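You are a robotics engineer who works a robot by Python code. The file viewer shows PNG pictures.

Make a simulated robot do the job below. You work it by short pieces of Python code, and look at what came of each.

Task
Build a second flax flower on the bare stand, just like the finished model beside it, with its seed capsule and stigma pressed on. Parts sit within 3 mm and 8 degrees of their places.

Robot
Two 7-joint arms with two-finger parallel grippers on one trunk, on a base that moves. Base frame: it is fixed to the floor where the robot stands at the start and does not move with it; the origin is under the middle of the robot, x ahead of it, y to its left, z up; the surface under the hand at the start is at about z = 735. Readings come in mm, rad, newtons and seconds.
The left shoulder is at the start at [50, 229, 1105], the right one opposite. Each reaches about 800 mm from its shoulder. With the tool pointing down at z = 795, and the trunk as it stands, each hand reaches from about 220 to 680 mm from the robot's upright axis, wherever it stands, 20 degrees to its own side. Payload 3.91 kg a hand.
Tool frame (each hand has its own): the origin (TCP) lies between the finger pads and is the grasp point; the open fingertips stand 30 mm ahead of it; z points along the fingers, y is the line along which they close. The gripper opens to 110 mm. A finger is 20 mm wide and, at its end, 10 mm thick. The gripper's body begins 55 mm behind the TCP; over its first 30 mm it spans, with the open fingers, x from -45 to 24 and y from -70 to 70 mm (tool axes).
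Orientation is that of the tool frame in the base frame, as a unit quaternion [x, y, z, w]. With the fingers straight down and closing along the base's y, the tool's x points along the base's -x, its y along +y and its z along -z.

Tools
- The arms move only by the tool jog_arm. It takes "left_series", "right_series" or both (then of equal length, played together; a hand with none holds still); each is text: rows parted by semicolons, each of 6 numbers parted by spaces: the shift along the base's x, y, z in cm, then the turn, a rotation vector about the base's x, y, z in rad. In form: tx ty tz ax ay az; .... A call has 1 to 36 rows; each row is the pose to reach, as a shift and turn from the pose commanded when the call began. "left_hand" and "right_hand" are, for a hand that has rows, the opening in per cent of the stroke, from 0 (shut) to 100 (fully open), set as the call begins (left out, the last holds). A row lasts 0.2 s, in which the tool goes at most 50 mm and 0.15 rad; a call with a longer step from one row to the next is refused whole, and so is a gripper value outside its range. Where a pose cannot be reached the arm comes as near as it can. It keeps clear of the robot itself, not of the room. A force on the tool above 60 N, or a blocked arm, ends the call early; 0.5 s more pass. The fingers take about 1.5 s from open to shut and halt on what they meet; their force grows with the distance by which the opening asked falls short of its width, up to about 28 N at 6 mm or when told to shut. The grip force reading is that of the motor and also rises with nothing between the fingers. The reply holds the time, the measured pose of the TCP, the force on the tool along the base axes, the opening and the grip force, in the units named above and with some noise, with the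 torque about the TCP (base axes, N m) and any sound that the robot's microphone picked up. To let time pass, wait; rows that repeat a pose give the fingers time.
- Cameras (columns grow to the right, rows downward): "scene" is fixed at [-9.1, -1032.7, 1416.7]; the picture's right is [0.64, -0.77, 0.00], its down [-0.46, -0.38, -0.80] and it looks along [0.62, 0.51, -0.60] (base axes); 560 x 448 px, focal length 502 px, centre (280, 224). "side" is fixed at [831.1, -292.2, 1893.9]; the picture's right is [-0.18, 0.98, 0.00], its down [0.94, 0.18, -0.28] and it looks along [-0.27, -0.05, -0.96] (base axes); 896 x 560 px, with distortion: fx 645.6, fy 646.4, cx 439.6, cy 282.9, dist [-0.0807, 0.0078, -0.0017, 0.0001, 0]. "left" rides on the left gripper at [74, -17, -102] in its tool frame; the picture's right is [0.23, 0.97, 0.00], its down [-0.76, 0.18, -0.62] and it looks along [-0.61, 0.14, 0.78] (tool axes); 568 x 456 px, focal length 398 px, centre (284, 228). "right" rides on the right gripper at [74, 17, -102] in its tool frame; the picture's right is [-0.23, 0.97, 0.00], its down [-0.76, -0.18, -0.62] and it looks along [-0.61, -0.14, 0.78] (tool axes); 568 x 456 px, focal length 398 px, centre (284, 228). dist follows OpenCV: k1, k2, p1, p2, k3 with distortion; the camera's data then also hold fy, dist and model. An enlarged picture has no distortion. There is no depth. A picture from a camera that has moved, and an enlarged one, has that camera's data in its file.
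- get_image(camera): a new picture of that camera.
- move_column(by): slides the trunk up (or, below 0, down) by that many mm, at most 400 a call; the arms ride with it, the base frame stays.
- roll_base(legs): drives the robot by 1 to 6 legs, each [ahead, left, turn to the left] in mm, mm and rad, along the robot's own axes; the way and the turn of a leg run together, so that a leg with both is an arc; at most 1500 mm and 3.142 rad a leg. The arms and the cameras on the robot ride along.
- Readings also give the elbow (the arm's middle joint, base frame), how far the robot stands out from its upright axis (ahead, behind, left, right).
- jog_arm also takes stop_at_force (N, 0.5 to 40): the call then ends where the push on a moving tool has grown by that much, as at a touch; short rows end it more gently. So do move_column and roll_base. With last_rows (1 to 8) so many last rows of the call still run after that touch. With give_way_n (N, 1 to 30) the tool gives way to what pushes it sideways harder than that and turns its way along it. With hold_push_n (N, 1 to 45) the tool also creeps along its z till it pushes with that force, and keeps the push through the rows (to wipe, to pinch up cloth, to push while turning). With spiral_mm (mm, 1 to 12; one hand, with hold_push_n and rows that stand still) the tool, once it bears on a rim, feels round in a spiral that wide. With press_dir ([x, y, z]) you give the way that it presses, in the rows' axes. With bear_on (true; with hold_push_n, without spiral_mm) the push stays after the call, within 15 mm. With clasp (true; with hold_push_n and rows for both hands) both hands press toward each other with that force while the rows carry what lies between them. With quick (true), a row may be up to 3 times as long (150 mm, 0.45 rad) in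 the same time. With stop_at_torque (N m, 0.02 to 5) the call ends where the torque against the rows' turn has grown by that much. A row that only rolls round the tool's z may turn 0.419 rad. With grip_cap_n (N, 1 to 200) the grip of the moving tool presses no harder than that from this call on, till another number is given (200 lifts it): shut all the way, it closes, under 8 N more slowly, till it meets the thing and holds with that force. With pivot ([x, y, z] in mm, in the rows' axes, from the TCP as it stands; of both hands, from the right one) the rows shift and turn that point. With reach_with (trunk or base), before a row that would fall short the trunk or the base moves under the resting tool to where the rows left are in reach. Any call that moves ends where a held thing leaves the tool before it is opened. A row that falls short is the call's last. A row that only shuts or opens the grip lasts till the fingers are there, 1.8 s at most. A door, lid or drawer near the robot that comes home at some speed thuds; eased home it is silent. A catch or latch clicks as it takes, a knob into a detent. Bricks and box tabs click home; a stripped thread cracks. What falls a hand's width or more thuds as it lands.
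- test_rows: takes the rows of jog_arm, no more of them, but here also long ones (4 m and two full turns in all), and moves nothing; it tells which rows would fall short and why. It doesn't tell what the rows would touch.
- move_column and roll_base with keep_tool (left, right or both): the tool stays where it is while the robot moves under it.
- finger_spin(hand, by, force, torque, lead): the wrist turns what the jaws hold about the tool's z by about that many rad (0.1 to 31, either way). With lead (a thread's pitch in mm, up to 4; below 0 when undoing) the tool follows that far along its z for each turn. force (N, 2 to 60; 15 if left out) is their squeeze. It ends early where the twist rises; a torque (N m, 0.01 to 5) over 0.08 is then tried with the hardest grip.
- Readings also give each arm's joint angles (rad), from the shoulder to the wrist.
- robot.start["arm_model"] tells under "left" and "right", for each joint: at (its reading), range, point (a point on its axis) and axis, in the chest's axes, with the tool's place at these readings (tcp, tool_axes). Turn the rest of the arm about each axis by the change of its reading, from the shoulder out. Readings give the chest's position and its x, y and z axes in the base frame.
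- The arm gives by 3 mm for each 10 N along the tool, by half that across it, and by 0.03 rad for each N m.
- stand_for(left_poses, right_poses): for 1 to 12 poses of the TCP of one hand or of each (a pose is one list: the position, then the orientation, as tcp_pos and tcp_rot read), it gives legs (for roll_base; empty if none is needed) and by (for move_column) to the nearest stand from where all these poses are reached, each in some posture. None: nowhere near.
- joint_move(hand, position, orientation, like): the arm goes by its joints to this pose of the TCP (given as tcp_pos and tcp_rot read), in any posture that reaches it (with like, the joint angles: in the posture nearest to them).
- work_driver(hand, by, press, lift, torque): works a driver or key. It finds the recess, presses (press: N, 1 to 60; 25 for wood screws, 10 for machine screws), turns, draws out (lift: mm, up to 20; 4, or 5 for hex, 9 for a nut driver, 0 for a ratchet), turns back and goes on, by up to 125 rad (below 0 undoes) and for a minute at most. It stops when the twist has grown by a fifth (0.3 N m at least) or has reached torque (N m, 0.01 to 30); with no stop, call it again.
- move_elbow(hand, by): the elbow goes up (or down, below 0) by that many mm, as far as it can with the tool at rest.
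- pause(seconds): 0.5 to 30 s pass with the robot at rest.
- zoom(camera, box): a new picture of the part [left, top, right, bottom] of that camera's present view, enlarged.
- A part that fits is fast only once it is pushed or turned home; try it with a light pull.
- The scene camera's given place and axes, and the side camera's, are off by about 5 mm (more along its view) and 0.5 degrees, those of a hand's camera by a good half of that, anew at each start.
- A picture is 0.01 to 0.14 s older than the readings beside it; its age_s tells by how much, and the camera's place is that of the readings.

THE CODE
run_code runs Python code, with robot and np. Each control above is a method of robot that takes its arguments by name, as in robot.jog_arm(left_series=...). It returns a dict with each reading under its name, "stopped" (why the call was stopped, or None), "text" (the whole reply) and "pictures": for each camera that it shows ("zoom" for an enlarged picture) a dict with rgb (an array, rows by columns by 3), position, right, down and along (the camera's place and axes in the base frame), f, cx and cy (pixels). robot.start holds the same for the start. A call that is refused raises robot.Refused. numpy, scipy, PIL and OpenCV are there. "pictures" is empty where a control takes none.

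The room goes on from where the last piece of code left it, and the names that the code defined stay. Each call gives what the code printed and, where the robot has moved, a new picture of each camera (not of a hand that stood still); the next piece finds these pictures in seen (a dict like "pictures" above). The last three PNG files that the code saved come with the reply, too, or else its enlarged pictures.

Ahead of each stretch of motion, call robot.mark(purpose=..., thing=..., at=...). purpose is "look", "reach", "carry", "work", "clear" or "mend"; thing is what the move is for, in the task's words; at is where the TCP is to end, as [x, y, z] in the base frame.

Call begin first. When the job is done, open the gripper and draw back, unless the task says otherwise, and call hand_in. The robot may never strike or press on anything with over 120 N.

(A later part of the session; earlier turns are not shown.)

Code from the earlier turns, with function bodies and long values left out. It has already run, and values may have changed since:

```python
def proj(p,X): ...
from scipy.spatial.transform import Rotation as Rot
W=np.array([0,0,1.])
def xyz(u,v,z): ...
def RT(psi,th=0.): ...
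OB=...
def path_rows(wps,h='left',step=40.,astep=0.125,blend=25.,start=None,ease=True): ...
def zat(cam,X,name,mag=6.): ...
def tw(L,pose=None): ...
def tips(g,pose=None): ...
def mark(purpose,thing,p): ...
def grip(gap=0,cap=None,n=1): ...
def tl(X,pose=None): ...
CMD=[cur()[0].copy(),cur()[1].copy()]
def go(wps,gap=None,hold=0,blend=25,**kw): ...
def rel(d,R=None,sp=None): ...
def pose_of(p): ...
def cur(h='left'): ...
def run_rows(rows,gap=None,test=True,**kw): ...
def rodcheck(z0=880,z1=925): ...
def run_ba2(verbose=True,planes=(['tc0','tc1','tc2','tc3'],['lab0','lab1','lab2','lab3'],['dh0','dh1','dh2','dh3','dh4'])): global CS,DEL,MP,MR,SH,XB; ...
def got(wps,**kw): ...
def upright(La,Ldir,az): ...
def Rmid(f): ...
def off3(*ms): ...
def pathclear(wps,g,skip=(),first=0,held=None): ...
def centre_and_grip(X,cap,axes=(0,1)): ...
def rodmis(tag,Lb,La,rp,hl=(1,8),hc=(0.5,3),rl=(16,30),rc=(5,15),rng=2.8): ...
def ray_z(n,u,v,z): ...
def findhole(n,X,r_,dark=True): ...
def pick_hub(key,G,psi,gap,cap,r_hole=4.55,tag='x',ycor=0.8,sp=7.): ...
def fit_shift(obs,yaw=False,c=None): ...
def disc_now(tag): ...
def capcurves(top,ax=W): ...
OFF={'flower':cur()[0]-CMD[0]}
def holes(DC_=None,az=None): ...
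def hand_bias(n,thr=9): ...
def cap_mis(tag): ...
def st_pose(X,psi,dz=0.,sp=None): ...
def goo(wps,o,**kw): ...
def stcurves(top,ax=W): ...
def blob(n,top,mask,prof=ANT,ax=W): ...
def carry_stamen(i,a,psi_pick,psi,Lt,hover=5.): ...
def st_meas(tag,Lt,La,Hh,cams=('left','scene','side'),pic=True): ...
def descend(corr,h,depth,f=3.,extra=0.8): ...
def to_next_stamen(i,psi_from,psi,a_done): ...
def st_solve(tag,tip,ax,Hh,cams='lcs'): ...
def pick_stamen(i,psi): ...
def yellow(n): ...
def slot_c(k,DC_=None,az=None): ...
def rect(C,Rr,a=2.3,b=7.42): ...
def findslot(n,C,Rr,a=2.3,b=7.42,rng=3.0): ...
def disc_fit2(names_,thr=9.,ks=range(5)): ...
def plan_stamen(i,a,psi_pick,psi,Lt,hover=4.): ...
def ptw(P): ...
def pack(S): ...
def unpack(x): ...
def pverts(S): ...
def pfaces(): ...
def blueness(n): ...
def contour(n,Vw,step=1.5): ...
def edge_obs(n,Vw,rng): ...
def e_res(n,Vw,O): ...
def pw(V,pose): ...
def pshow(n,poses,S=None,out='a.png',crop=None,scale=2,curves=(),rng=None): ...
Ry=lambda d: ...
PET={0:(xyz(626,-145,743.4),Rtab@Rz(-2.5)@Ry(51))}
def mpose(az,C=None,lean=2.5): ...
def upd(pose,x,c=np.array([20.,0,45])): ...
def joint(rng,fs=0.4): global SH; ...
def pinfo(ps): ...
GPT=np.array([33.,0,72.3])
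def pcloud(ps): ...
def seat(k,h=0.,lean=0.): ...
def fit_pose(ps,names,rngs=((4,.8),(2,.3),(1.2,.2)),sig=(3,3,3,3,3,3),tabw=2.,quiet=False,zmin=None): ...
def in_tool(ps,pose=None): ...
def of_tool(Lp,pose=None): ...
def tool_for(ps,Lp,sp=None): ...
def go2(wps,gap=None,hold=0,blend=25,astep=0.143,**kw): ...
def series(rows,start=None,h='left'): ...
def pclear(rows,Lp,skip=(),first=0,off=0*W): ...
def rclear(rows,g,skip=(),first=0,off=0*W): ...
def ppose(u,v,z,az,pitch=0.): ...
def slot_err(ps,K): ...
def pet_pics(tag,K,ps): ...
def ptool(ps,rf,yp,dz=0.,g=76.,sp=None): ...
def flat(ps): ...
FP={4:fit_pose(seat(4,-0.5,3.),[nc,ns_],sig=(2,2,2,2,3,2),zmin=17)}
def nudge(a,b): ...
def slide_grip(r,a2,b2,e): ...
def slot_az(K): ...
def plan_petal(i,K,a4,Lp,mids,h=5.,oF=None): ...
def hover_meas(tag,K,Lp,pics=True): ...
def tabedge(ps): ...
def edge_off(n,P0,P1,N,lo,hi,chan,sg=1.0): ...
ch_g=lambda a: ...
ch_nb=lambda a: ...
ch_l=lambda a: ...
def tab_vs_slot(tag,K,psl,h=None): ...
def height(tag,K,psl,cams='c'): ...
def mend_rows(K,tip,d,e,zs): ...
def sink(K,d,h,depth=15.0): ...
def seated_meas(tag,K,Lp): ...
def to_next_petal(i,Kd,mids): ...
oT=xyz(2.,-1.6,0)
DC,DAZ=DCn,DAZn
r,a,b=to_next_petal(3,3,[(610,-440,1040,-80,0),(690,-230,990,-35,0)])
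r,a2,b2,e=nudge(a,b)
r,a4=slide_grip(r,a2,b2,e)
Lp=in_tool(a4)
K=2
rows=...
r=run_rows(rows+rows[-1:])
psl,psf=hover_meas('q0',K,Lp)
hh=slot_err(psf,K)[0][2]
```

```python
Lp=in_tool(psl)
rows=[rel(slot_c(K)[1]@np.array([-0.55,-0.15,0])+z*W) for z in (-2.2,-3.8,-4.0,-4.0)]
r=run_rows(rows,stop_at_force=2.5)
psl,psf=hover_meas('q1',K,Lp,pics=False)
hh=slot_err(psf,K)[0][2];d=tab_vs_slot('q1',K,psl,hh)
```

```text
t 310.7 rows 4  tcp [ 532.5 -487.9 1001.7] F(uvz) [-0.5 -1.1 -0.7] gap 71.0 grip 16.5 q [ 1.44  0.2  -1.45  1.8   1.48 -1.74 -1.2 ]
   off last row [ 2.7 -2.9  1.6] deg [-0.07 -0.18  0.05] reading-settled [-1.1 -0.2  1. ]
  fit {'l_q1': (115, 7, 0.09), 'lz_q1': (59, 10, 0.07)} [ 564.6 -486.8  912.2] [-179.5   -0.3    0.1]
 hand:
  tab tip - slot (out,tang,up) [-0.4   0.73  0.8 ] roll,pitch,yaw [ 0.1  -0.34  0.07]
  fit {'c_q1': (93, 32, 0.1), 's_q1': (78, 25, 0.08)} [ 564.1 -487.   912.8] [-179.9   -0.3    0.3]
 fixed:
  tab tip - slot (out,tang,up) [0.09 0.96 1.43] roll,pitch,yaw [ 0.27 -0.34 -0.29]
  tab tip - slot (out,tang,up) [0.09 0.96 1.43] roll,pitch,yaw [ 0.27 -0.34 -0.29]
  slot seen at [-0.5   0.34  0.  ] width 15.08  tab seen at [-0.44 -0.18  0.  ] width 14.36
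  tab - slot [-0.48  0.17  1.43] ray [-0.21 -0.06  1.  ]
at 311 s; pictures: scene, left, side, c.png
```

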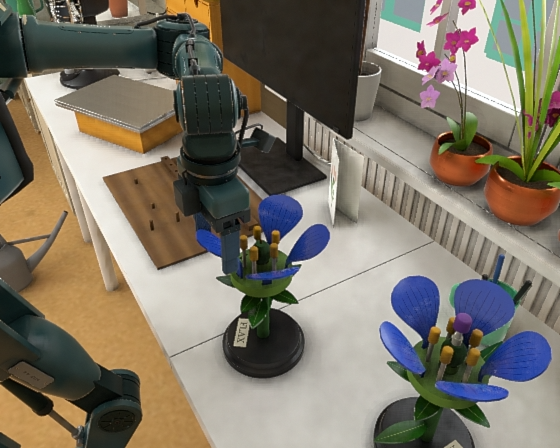

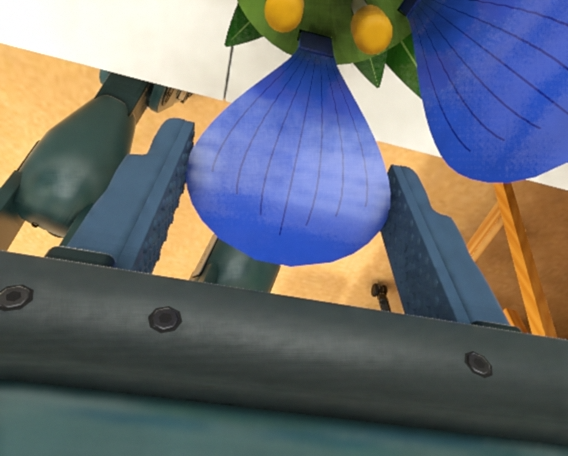

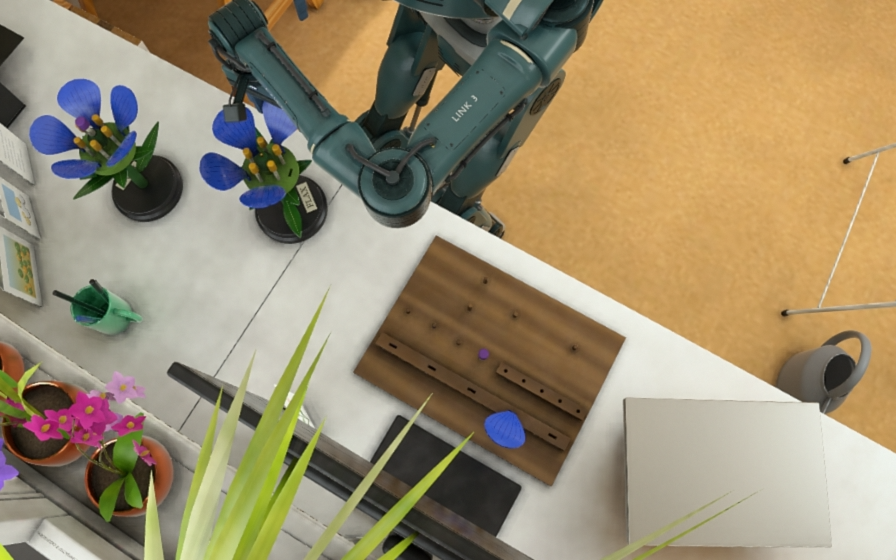

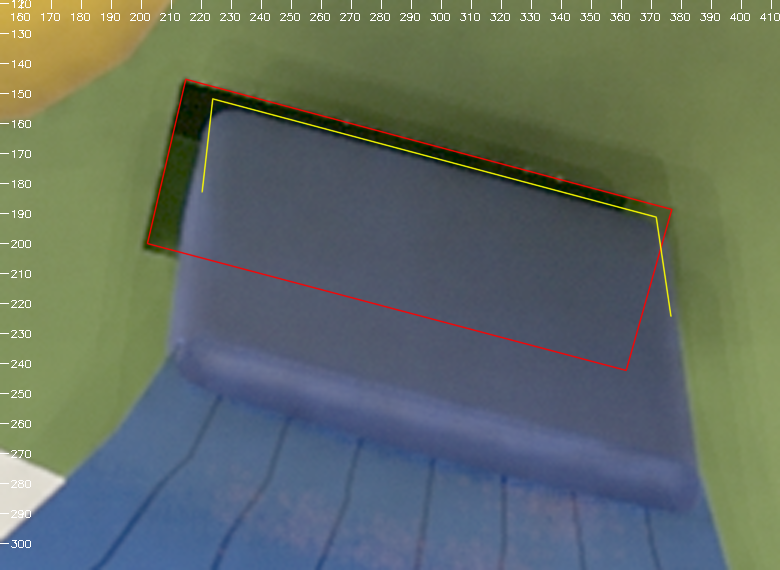

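```python
Lp=in_tool(psl)
r=sink(K,[-0.2,0.5],1.4,depth=15.0)
psf=seated_meas('q2',K,Lp)
```

```text
t 313.3 rows 12  tcp [ 530.6 -486.5  985.5] F(uvz) [-0.   1.  -0.6] gap 71.0 grip 16.2 q [ 1.41  0.2  -1.48  1.8   1.45 -1.72 -1.21]
   off last row [ 1.  -2.   1.7] deg [-0.06 -0.2   0.03] reading-settled [-1.7 -1.8  0.4]
  fit {'l_q2': (106, 2, 0.06)} [ 562.5 -485.5  895.8] [-179.3   -0.4    0.3]
 slip in the fingers [-0.2  0.   0.2] [ 0.2 -0.1  0.3]
  fit {'c_q2': (66, 5, 0.09), 's_q2': (60, 4, 0.07)} [ 563.4 -486.7  897.1] [-179.7   -0.4    0.2]
  tab tip - slot (out,tang,up) [  0.84   0.58 -14.29] roll,pitch,yaw [ 0.24 -0.36 -0.08]
at 313 s; pictures: scene, left, side, c.png, a.png
```

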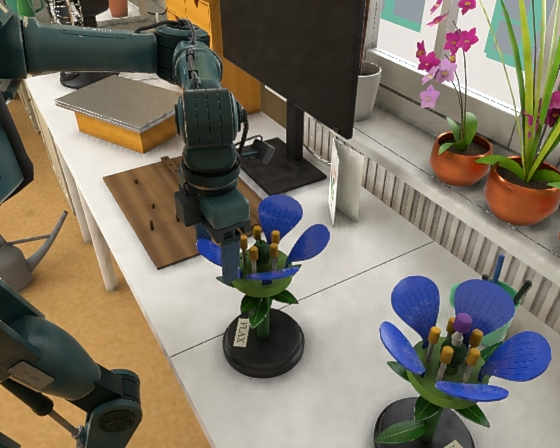

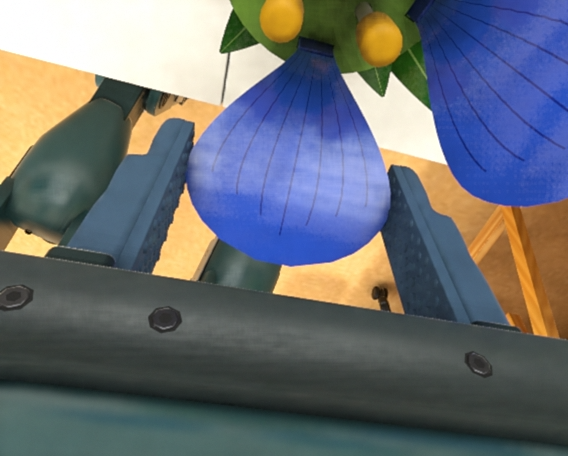

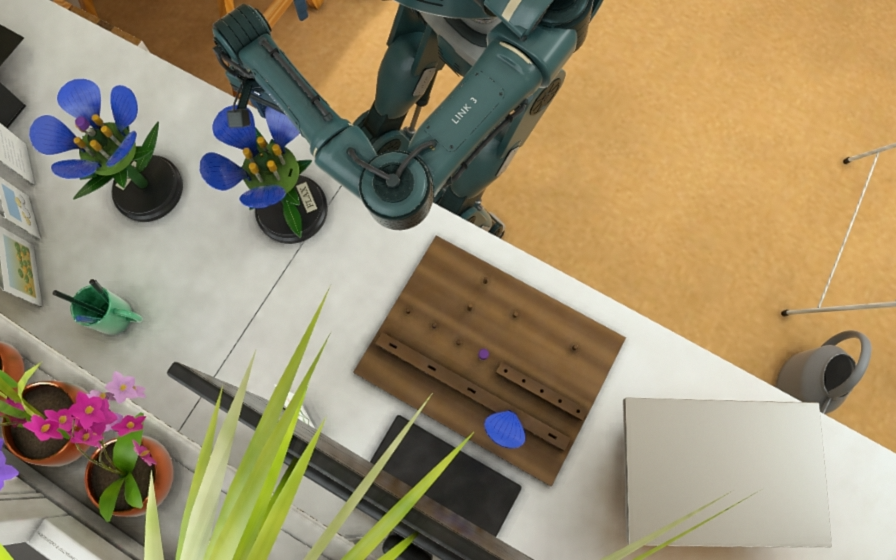

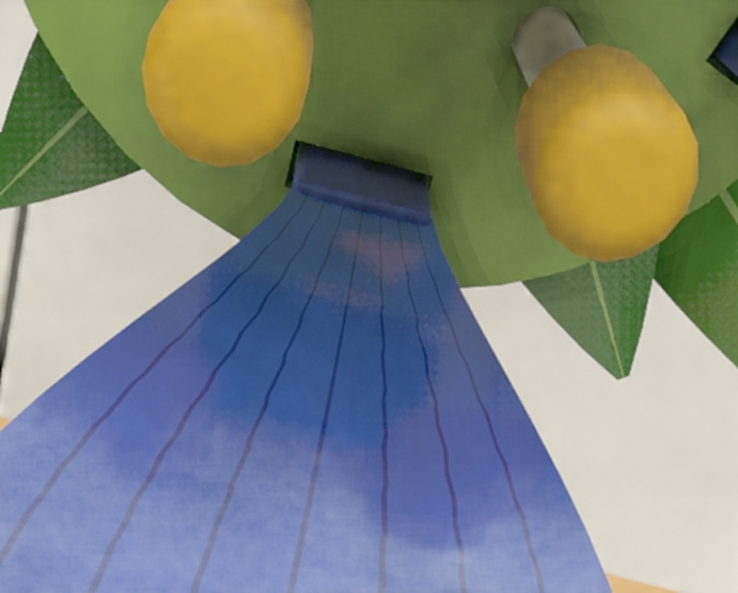

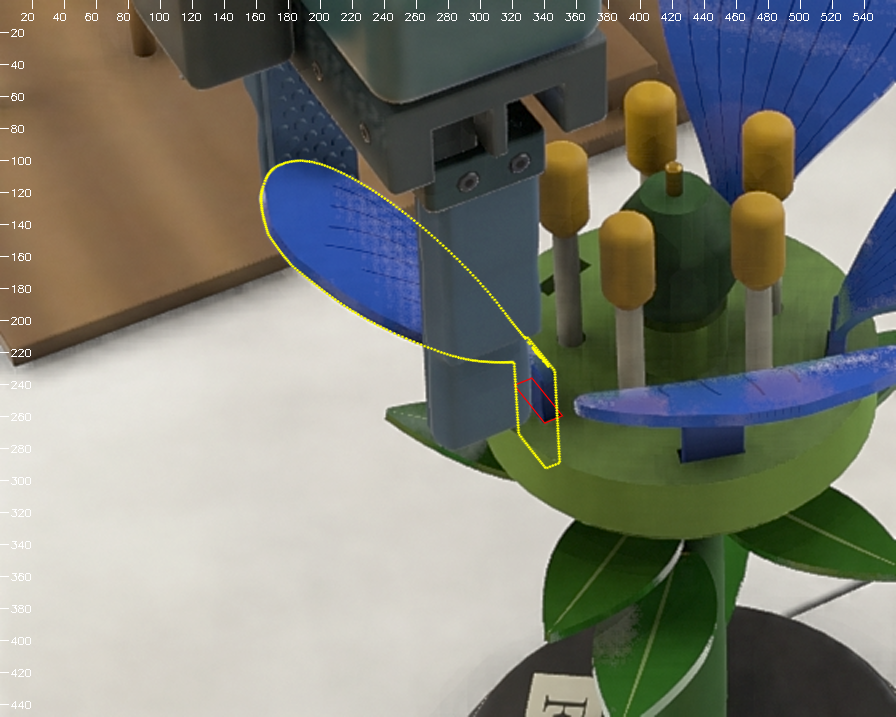

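```python
r=run_rows([rel(slot_c(K)[1]@np.array([-0.3,-0.2,0])-1.1*W)]*2,stop_at_force=2.5)
Kd=2;i=4
mark('clear','petal',CMD[0]-30*CMD[1][:,2])
r=grip(80);OB['fp2']=pcloud(seat(2,-0.6,3.3))
A=flat(PET[4]);hov=ptool(A,43,40,38,g=80,sp=25.)
wp=[rel(-24*CMD[1][:,2],sp=14.),rel(-48*CMD[1][:,2]),(xyz(590,-330,1025),RT(-120)),(xyz(700,-80,965),RT(-45,-2)),(xyz(770,50,900),RT(-3,-5)),(hov[0]-oT,)+hov[1:]]
rows=path_rows(wp,start=CMD,astep=0.139);cl=rclear(rows,80,('tray',),2,OFF['flower']);print(len(rows),cl);assert cl[0][0]>8
mark('reach','petal',ptool(A,43,40,g=80)[0])
r=run_rows(rows+rows[-1:]);assert r is not None
M=pw(np.array([20.,0,38]),seat(Kd));zat('scene',M,'c_q3',4.);zat('side',M,'s_q3',5.)
FP[Kd]=fit_pose(seat(Kd,-0.6,3.),['c_q3','s_q3'],sig=(2,2,2,2,3,2),zmin=17);slot_err(FP[Kd],Kd);OB['fp%d'%Kd]=pcloud(FP[Kd])
pshow('s_q3',list(FP.values()),out='a.png',scale=1)
zat('left',tw([10,0,50]),'l_p0',1.3)
a=fit_pose(PET[4],['l_p0'],sig=(2,2,2,.5,.5,.5),zmin=15);print('in tool',tl(pw(GPT,a)).round(1))
pshow('l_p0',[a],curves=tips(r['left_finger_gap']),out='b.png',scale=1.5)
```

```text
t 313.9 rows 2  tcp [ 531.6 -486.2  982.9] F(uvz) [ 0.7 -0.6 -0.3] gap 71.0 grip 15.8 q [ 1.41  0.21 -1.48  1.8   1.45 -1.72 -1.21]
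   off last row [ 1.7 -1.9  0.2] deg [-0.06 -0.13  0.03] reading-settled [-0.7 -0.5  2.3]
t 314.5 stopped None tcp [ 530.9 -486.7  985.2] F [0.3, 0.5, -0.7] gap 80.2 grip 0.0 q [ 1.41  0.21 -1.48  1.8   1.45 -1.72 -1.21]
28 [(17.9, 27, 'P4', 'tip'), (20.3, 2, 'fp2', 'tip'), (26.2, 2, 'fp3', 'tip'), (29.4, 5, 'fst2', 'tip')]
t 320.7 rows 29  tcp [779.8  63.8 867.2] F(uvz) [-0.2 -0.6  0. ] gap 80.2 grip 0.0 q [ 1.22  1.25 -1.59  1.08  1.66 -1.3   0.15]
   off last row [ 1.7 -2.7  2.3] deg [ 0.12  0.01 -0.16] reading-settled [-1.5 -1.1 -0.9]
  fit {'c_q3': (121, 9, 0.09), 's_q3': (147, 5, 0.1)} [ 564.2 -486.2  895.6] [179.7   3.    0.2]
  tab tip - slot (out,tang,up) [ -0.02   0.09 -15.73] roll,pitch,yaw [ 0.18  3.02 -0.72]
  fit {'l_p0': (154, 12, 0.03)} [735.9  64.4 744.4] [-0.2  5.1 -0.5]
in tool [-0.2  1.  54. ]
at 321 s; pictures: scene, left, side, a.png, b.png
```

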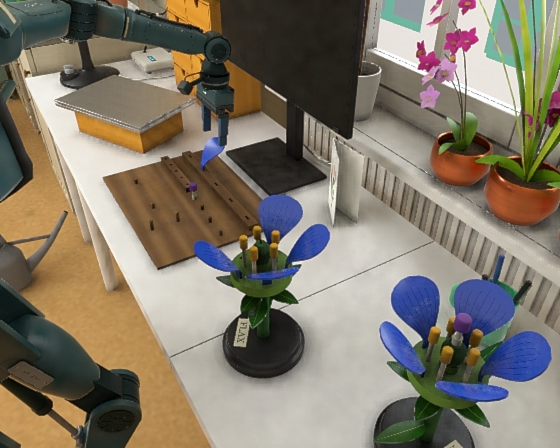

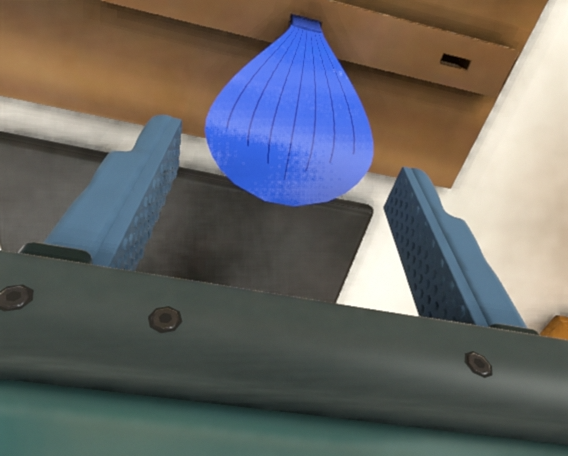

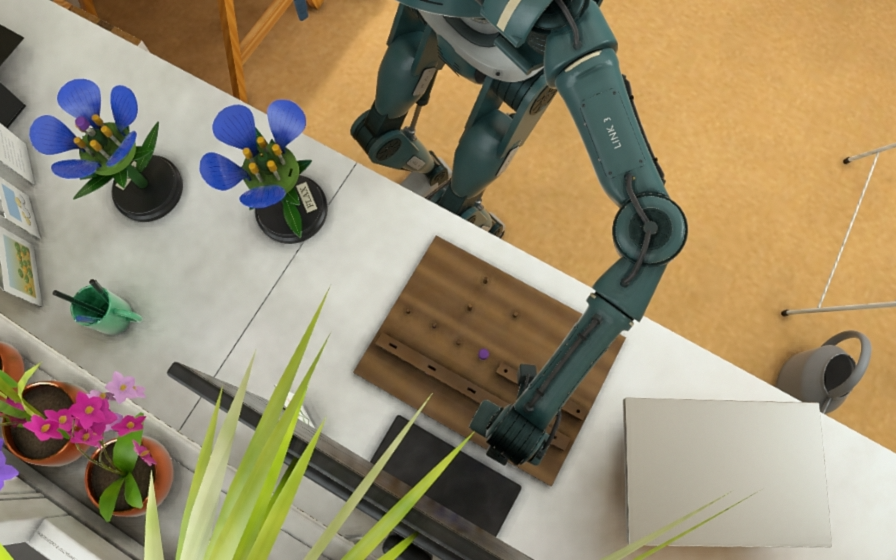

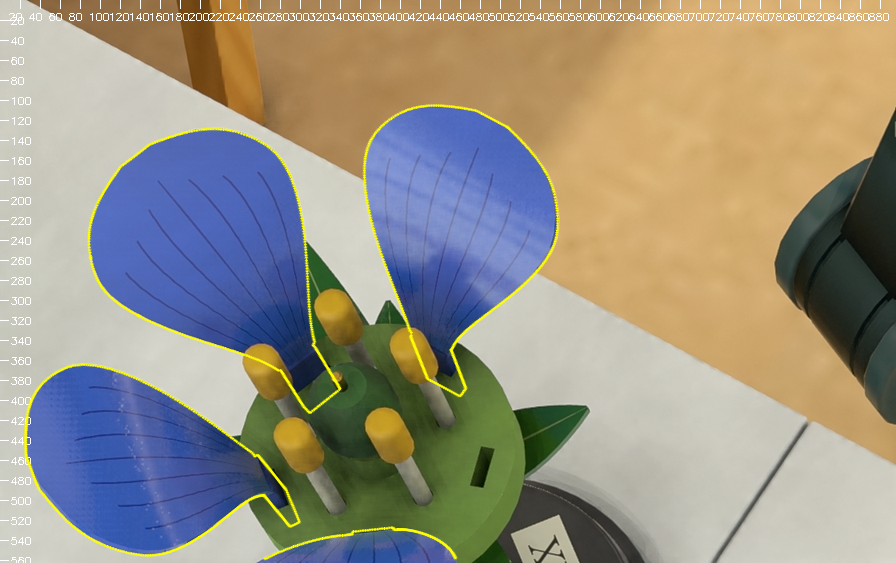

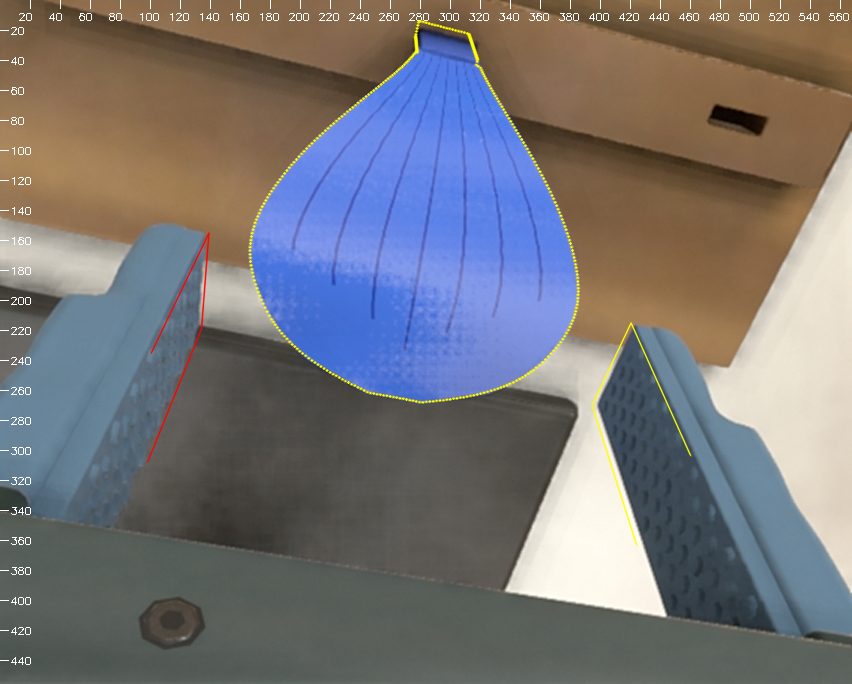

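```python
p,R=cur();d=R@(tl(pw(GPT,a))-np.array([2.5,0,18.]))
r=go([rel(d,sp=12.)],blend=12,hold=1,stop_at_force=4)
zat('left',tw([10,0,30]),'l_p1',1.1)
a3=fit_pose(a,['l_p1'],sig=(2,2,2,.5,.5,.5),zmin=15);L=tl(pw(GPT,a3));print('grip point in tool',L.round(1))
assert not r['stopped'] and np.abs(L-[2.5,0,18]).max()<2.6
r=run_rows([rel(R@np.array([0,L[1],0]))]*2,gap=0,grip_cap_n=18,test=False)
if r['left_grasp_force']<10: r=grip(0)
zat('left',tw([10,0,30]),'l_p3',1.1);a4=fit_pose(a3,['l_p3'],sig=(2,2,2,2,1,2),zmin=15);print('grip point in tool',tl(pw(GPT,a4)).round(1))
pshow('l_p3',[a4],curves=tips(r['left_finger_gap']),out='b.png',scale=1.5)
Lp=in_tool(a4);print(Lp[0].round(1),Rot.from_matrix(Lp[1]).as_euler('ZYX',degrees=True).round(1))
K=1;C,Rr=slot_c(K);OB.pop('P4',None);ax=a4[1][:,2];oF=OFF['flower']
m=[tool_for(ppose(*q),Lp) for q in [(700,-30,850,-60,2),(650,-190,915,-135,0),(600,-350,960,-215,0),(585,-425,962,-246,0)]]+[tool_for((C+Rr[:,0]*2+30*W,Rr),Lp,25.)]
wp=[rel(18*ax,sp=9.),rel(44*ax,sp=30.)]+[(w[0]-oF,)+tuple(w[1:]) for w in m]
rows=path_rows(wp,start=CMD,astep=0.143);print(len(rows),pclear(rows,Lp,('tray','rack'),3,oF),rclear(rows,72,('tray',),5,oF));print('seated',rclear([tool_for(seat(K,-0.6),Lp)],80))
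s=series(rows,start=CMD);A_=np.array([[float(x) for x in r_.split()] for r_ in s.split(';')]);print(np.linalg.norm(np.diff(A_[:,3:],axis=0),axis=1).max())
if len(rows)<=36: print(robot.test_rows(left_series=s)['text'])
```

```text
t 322.5 rows 5  tcp [778.4  66.4 831.1] F(uvz) [ 0.1  0.8 -0.7] gap 80.2 grip 0.1 q [ 1.14  1.2  -1.59  1.    1.68 -1.22  0.11]
   off last row [ 0.8 -1.2  2.3] deg [ 0.11 -0.02 -0.16] reading-settled [ 0.5 -2.6 -0.9]
  fit {'l_p1': (153, 13, 0.03)} [734.8  64.7 743.7] [-0.3  5.2 -0.6]
grip point in tool [ 2.5 -1.1 18.8]
t 323.4 rows 2  tcp [778.5  66.3 831.3] F(uvz) [-0.   0.3  0.8] gap 71.4 grip 16.1 q [ 1.14  1.2  -1.59  1.    1.68 -1.22  0.11]
   off last row [ 0.9 -0.1  2.4] deg [ 0.11 -0.05 -0.17] reading-settled [ 0.5 -2.6 -1. ]
  fit {'l_p3': (132, 13, 0.03)} [734.9  64.7 743.8] [-0.2  5.  -1.5]
grip point in tool [ 2.8  0.1 18.7]
[35.8 -1.9 90.9] [180.   -0.  178.4]
36 [(12.0, 35, 'fst2'), (12.5, 35, 'fst1'), (22.6, 35, 'fcap'), (29.4, 35, 'fdisc'), (32.7, 35, 'fp2')] [(36.3, 35, 'fp0', 'tip'), (37.9, 35, 'fp2', 'tip'), (54.5, 35, 'fst1', 'tip'), (56.0, 35, 'fst2', 'tip')]
seated [(8.5, 0, 'fp2', 'tip'), (9.6, 0, 'fp0', 'tip'), (42.7, 0, 'fst1', 'tip'), (43.1, 0, 'fst2', 'tip')]
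0.1431877089697296
every row is in reach
at 323 s; pictures: scene, left, side, b.png
```

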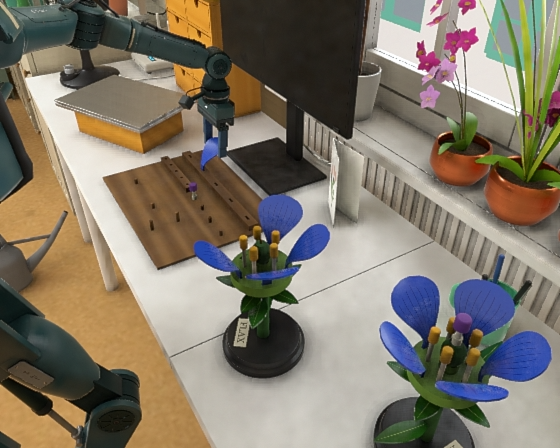

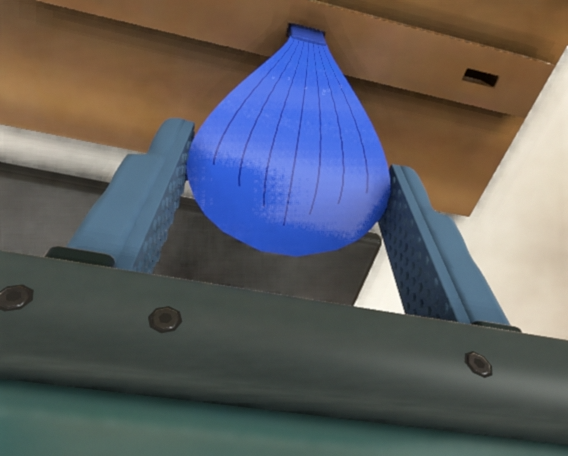

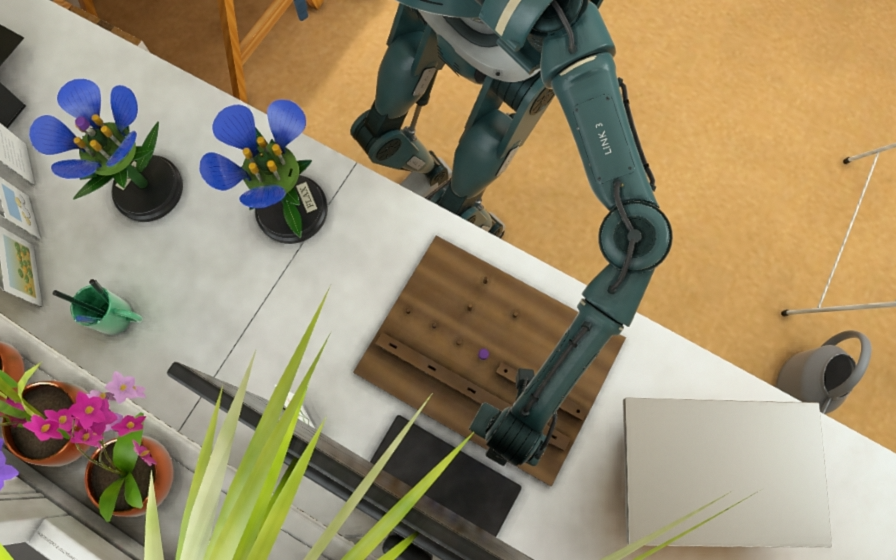

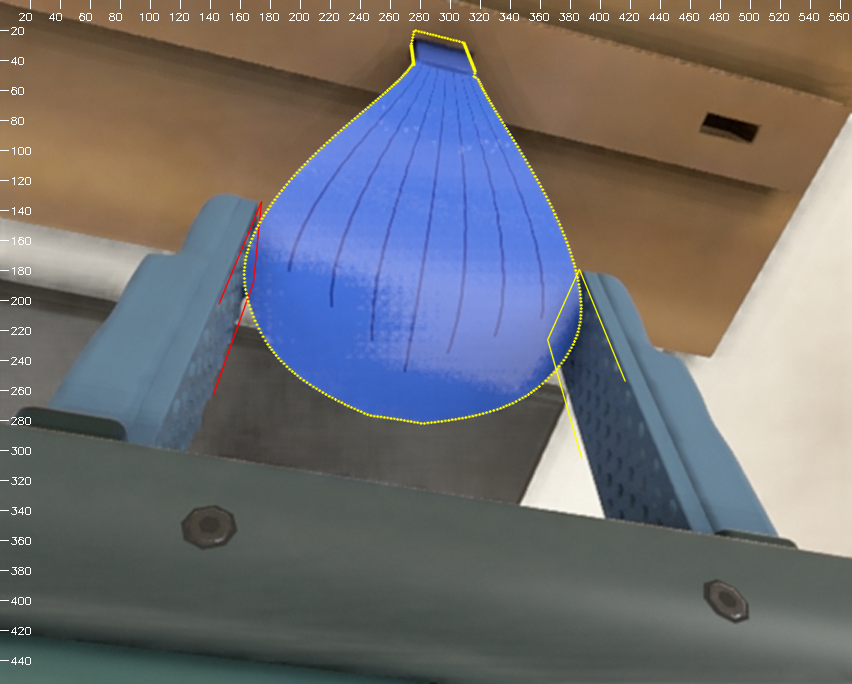

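```python
mark('carry','petal into its slot',tool_for(seat(K),Lp)[0])
r=run_rows(rows)
psl,psf=hover_meas('q0',K,Lp)
```

```text
t 331.1 rows 36  tcp [ 576.1 -414.6 1032.1] F(uvz) [-0.6 -0.2  0. ] gap 71.4 grip 16.2 q [ 1.44  0.5  -1.34  1.95  1.54 -1.76 -2.61]
   off last row [ 0.1 -2.1  0.1] deg [ 0.06 -0.12  0.14] reading-settled [-0.6 -0.5  1.9]
  fit {'l_q0': (155, 34, 0.09), 'lz_q0': (87, 29, 0.05)} [ 586.3 -447.9  939.9] [108.6  -0.4   0.3]
 hand:
  tab tip - slot (out,tang,up) [ 3.68  2.16 28.51] roll,pitch,yaw [ 0.3  -0.44  0.24]
  fit {'c_q0': (95, 33, 0.07), 's_q0': (29, 0, 0.1)} [ 588.2 -448.7  942.5] [109.1   0.2   0.4]
 fixed:
  tab tip - slot (out,tang,up) [ 2.35  0.67 31.09] roll,pitch,yaw [0.36 0.23 0.68]
at 331 s; pictures: scene, left, side, c.png, a.png, b.png
```

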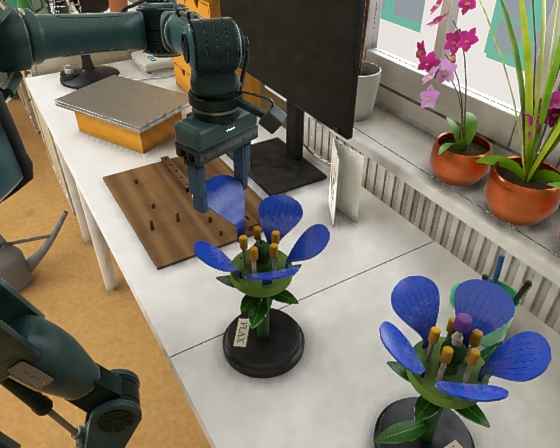

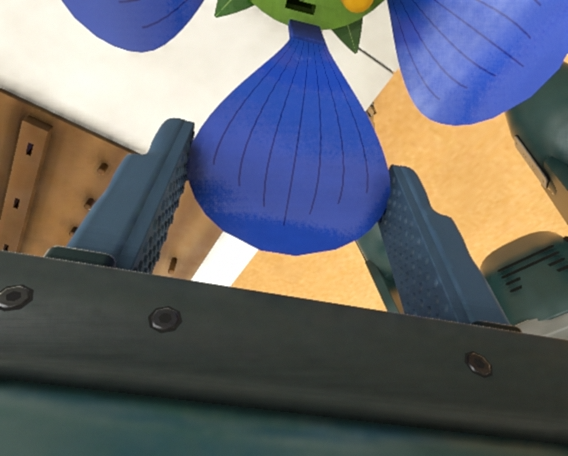

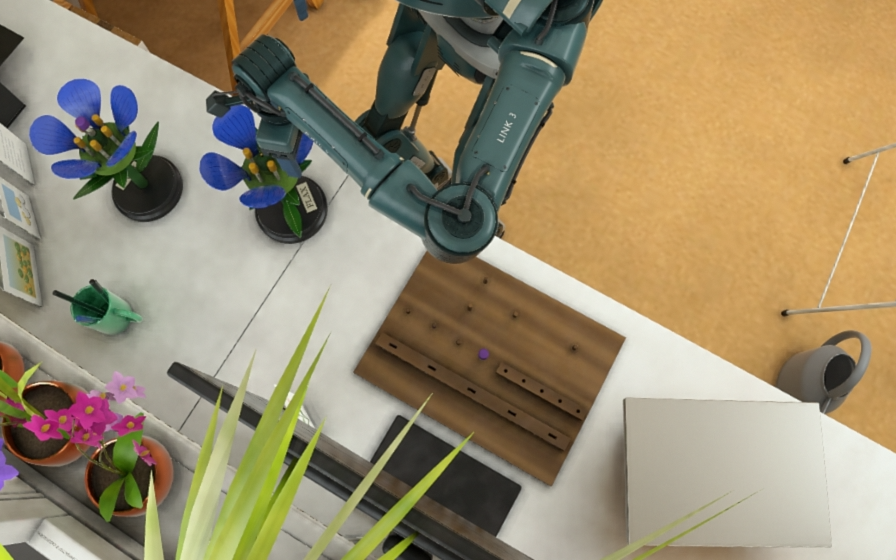

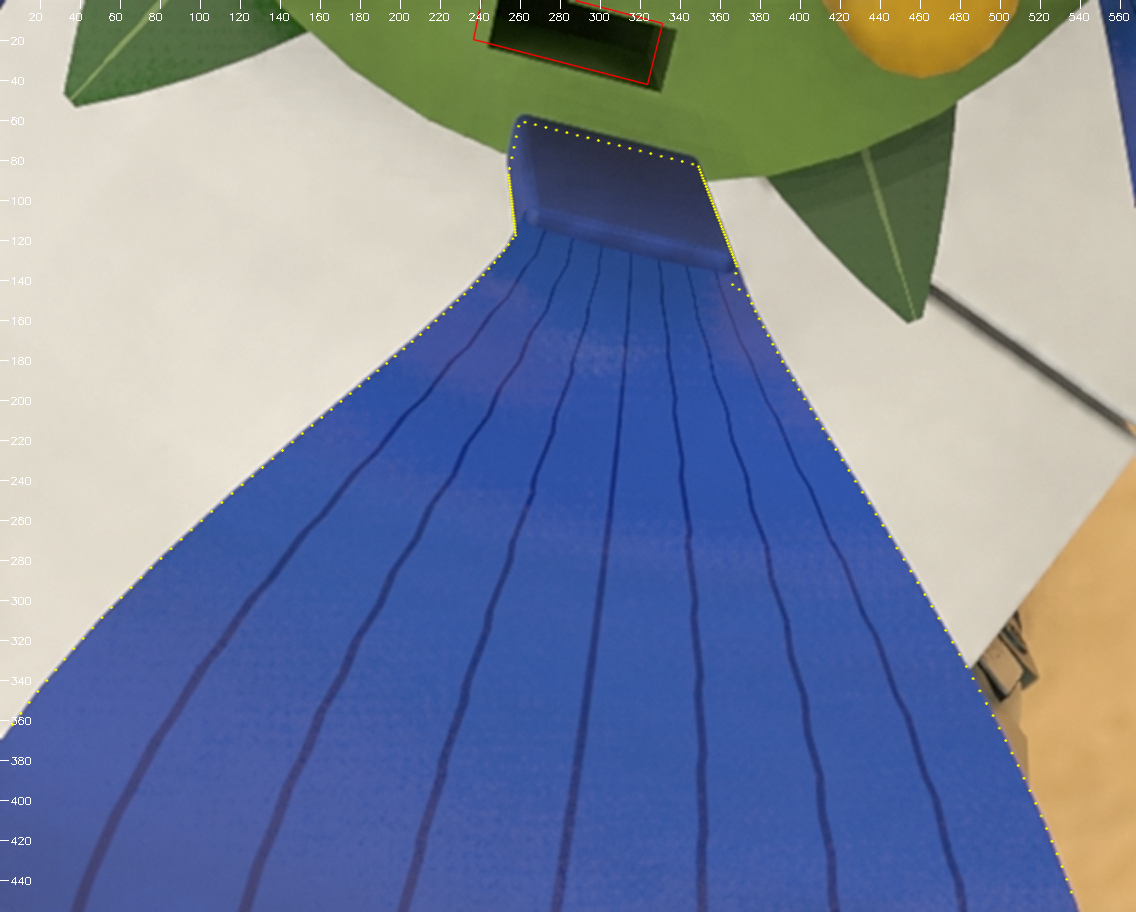

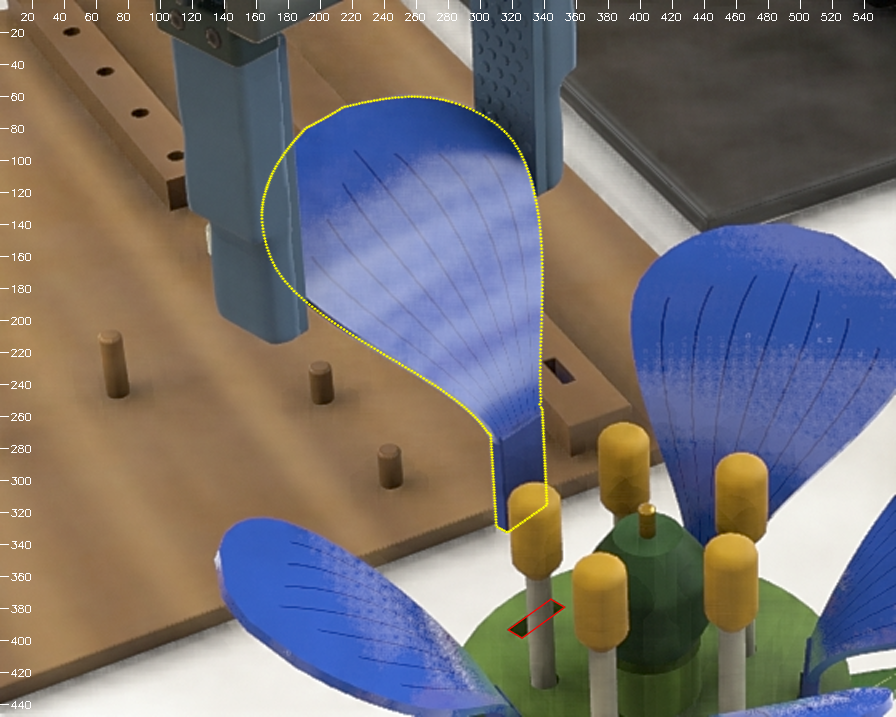

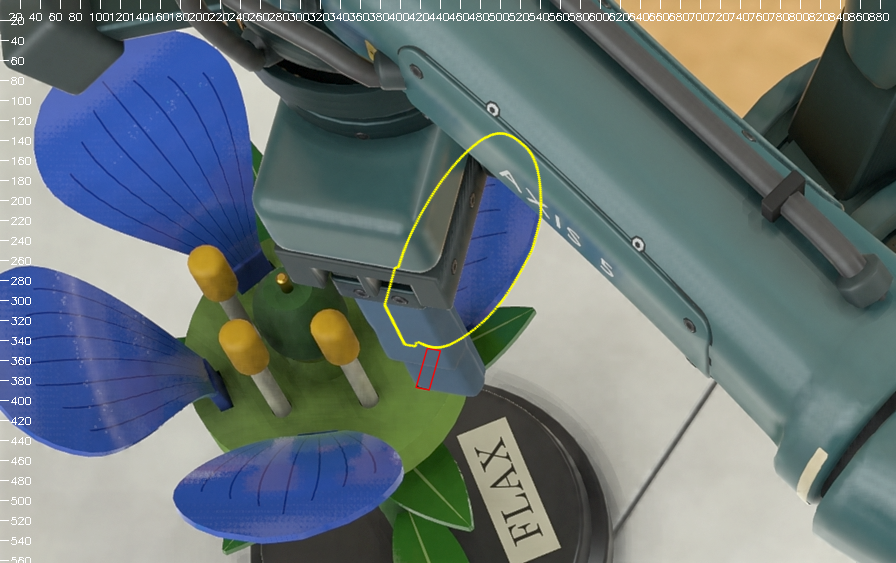

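```python
Lp=in_tool(psl)
rows=mend_rows(K,psl[0],[2.3,0.7],np.array([0.3,0.,0.4]),[-8,-17,-24,-27.5,-28.5,-28.5])
r=run_rows(rows,stop_at_force=2.5)
psl,psf=hover_meas('q1',K,Lp,pics=False)
hh=slot_err(psf,K)[0][2];d=tab_vs_slot('q1',K,psl,hh)
```

```text
t 332.8 rows 6  tcp [ 579.2 -416.5 1004.4] F(uvz) [-0.7  0.1 -0.4] gap 71.4 grip 17.0 q [ 1.39  0.5  -1.38  1.94  1.48 -1.72 -2.63]
   off last row [ 1.9 -1.9  0.9] deg [-0.11  0.18 -0.02] reading-settled [-1.1  0.1  0.8]
  fit {'l_q1': (140, 19, 0.07), 'lz_q1': (73, 18, 0.07)} [ 589.  -450.1  912.2] [108.2  -0.3   0.4]
 hand:
  tab tip - slot (out,tang,up) [0.79 0.29 0.86] roll,pitch,yaw [ 0.37 -0.26 -0.24]
  fit {'c_q1': (78, 12, 0.11), 's_q1': (30, 0, 0.07)} [ 588.7 -451.9  915.6] [108.4   1.    1.2]
 fixed:
  tab tip - slot (out,tang,up) [-0.85  1.21  4.27] roll,pitch,yaw [ 1.19  1.05 -0.03]
  tab tip - slot (out,tang,up) [-0.85  1.21  4.27] roll,pitch,yaw [ 1.19  1.05 -0.03]
  slot seen at [-0.6  0.   0. ] width 14.92  tab seen at [-0.64 -0.5   0.  ] width 14.76
  tab - slot [ 0.07 -0.6   4.27] ray [-0.2  -0.12  1.  ]
at 333 s; pictures: scene, left, side, c.png
```

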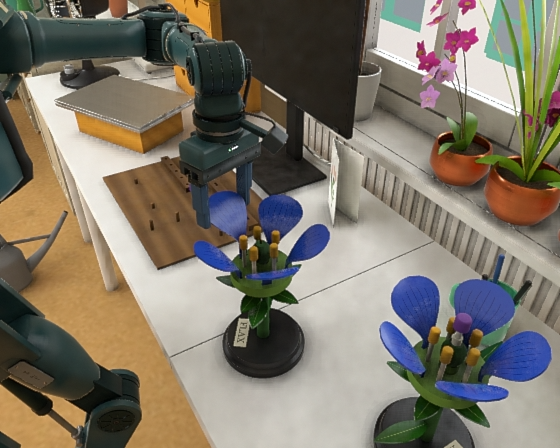

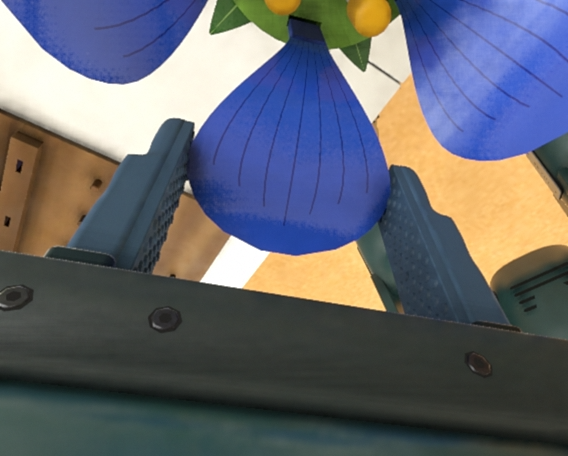

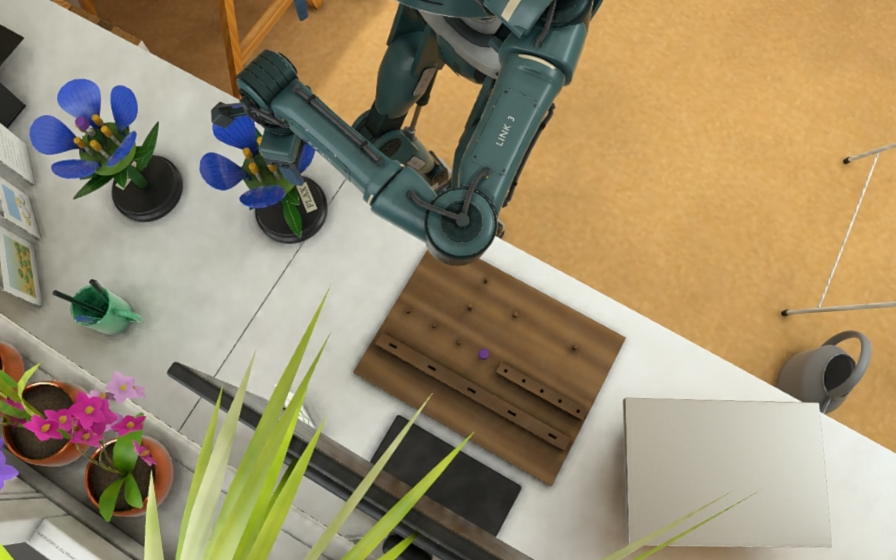

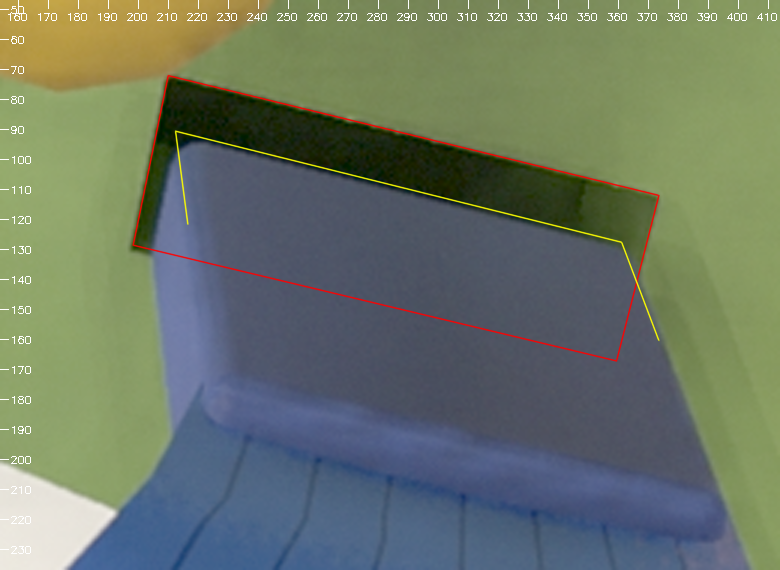

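```python
C,Rr=slot_c(K)
g0=(C+Rr@np.array([0.45,-0.3,2.5]),psl[1])
q=fit_pose(g0,['c_q1'],sig=(.01,.01,4,.01,.01,.01));slot_err(q,K)
zat('scene',C+12*W,'c_z',6);u,v=proj('c_z',C)
pshow('c_z',[g0],curves=[rect(C,Rr)],crop=(int(u-70),int(v-130),int(u+70),int(v+40)),scale=5,out='a.png')
```

```text
fit {'c_q1': (82, 13, 0.29)} [ 589.7 -450.2  914.7] [108.2  -0.3   0.4]
  tab tip - slot (out,tang,up) [ 0.45 -0.3   3.28] roll,pitch,yaw [ 0.38 -0.26 -0.24]
at 333 s; pictures: a.png
```

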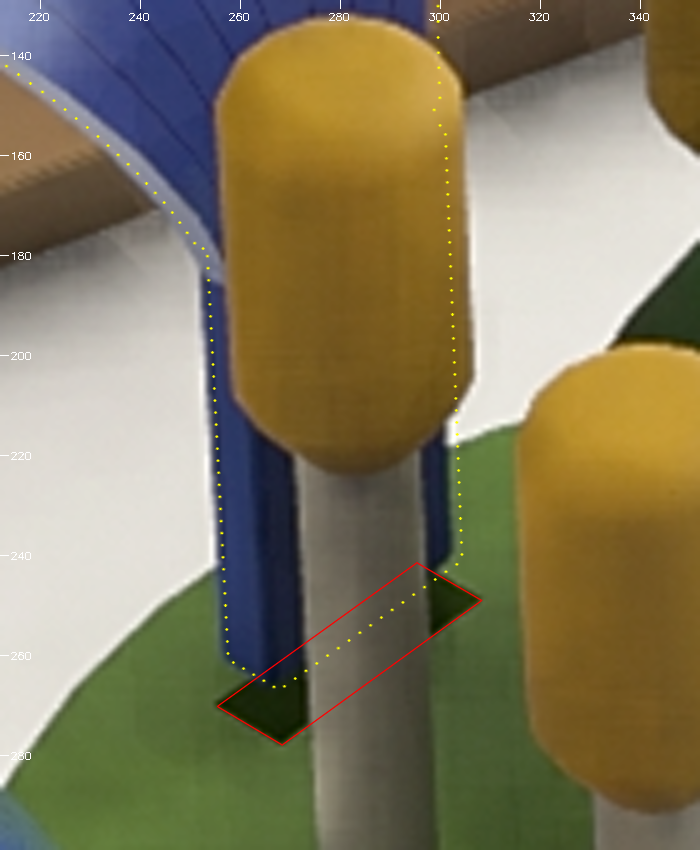

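```python
Lp=in_tool(psl)
r=sink(K,[0.65,-0.05],2.6,depth=15.2)
psf=seated_meas('q2',K,Lp)
```

```text
t 335.5 rows 12  tcp [ 578.6 -417.9  986.5] F(uvz) [-0.2  0.3 -0.3] gap 71.4 grip 16.0 q [ 1.36  0.5  -1.4   1.94  1.44 -1.69 -2.64]
   off last row [ 1.2 -2.7  0.7] deg [-0.04  0.22  0.06] reading-settled [-1.3  1.7  1.3]
  fit {'l_q2': (127, 7, 0.05)} [ 588.3 -450.8  893.9] [108.3  -0.8   0.3]
 slip in the fingers [-0.6 -0.1  0.3] [-0.1 -0.4  0. ]
  fit {'c_q2': (68, 7, 0.14), 's_q2': (30, 0, 0.1)} [ 588.7 -453.1  897.7] [108.3   1.1   1.3]
  tab tip - slot (out,tang,up) [ -1.96   1.52 -13.69] roll,pitch,yaw [ 1.29  1.08 -0.11]
at 336 s; pictures: scene, left, side, c.png, a.png
```

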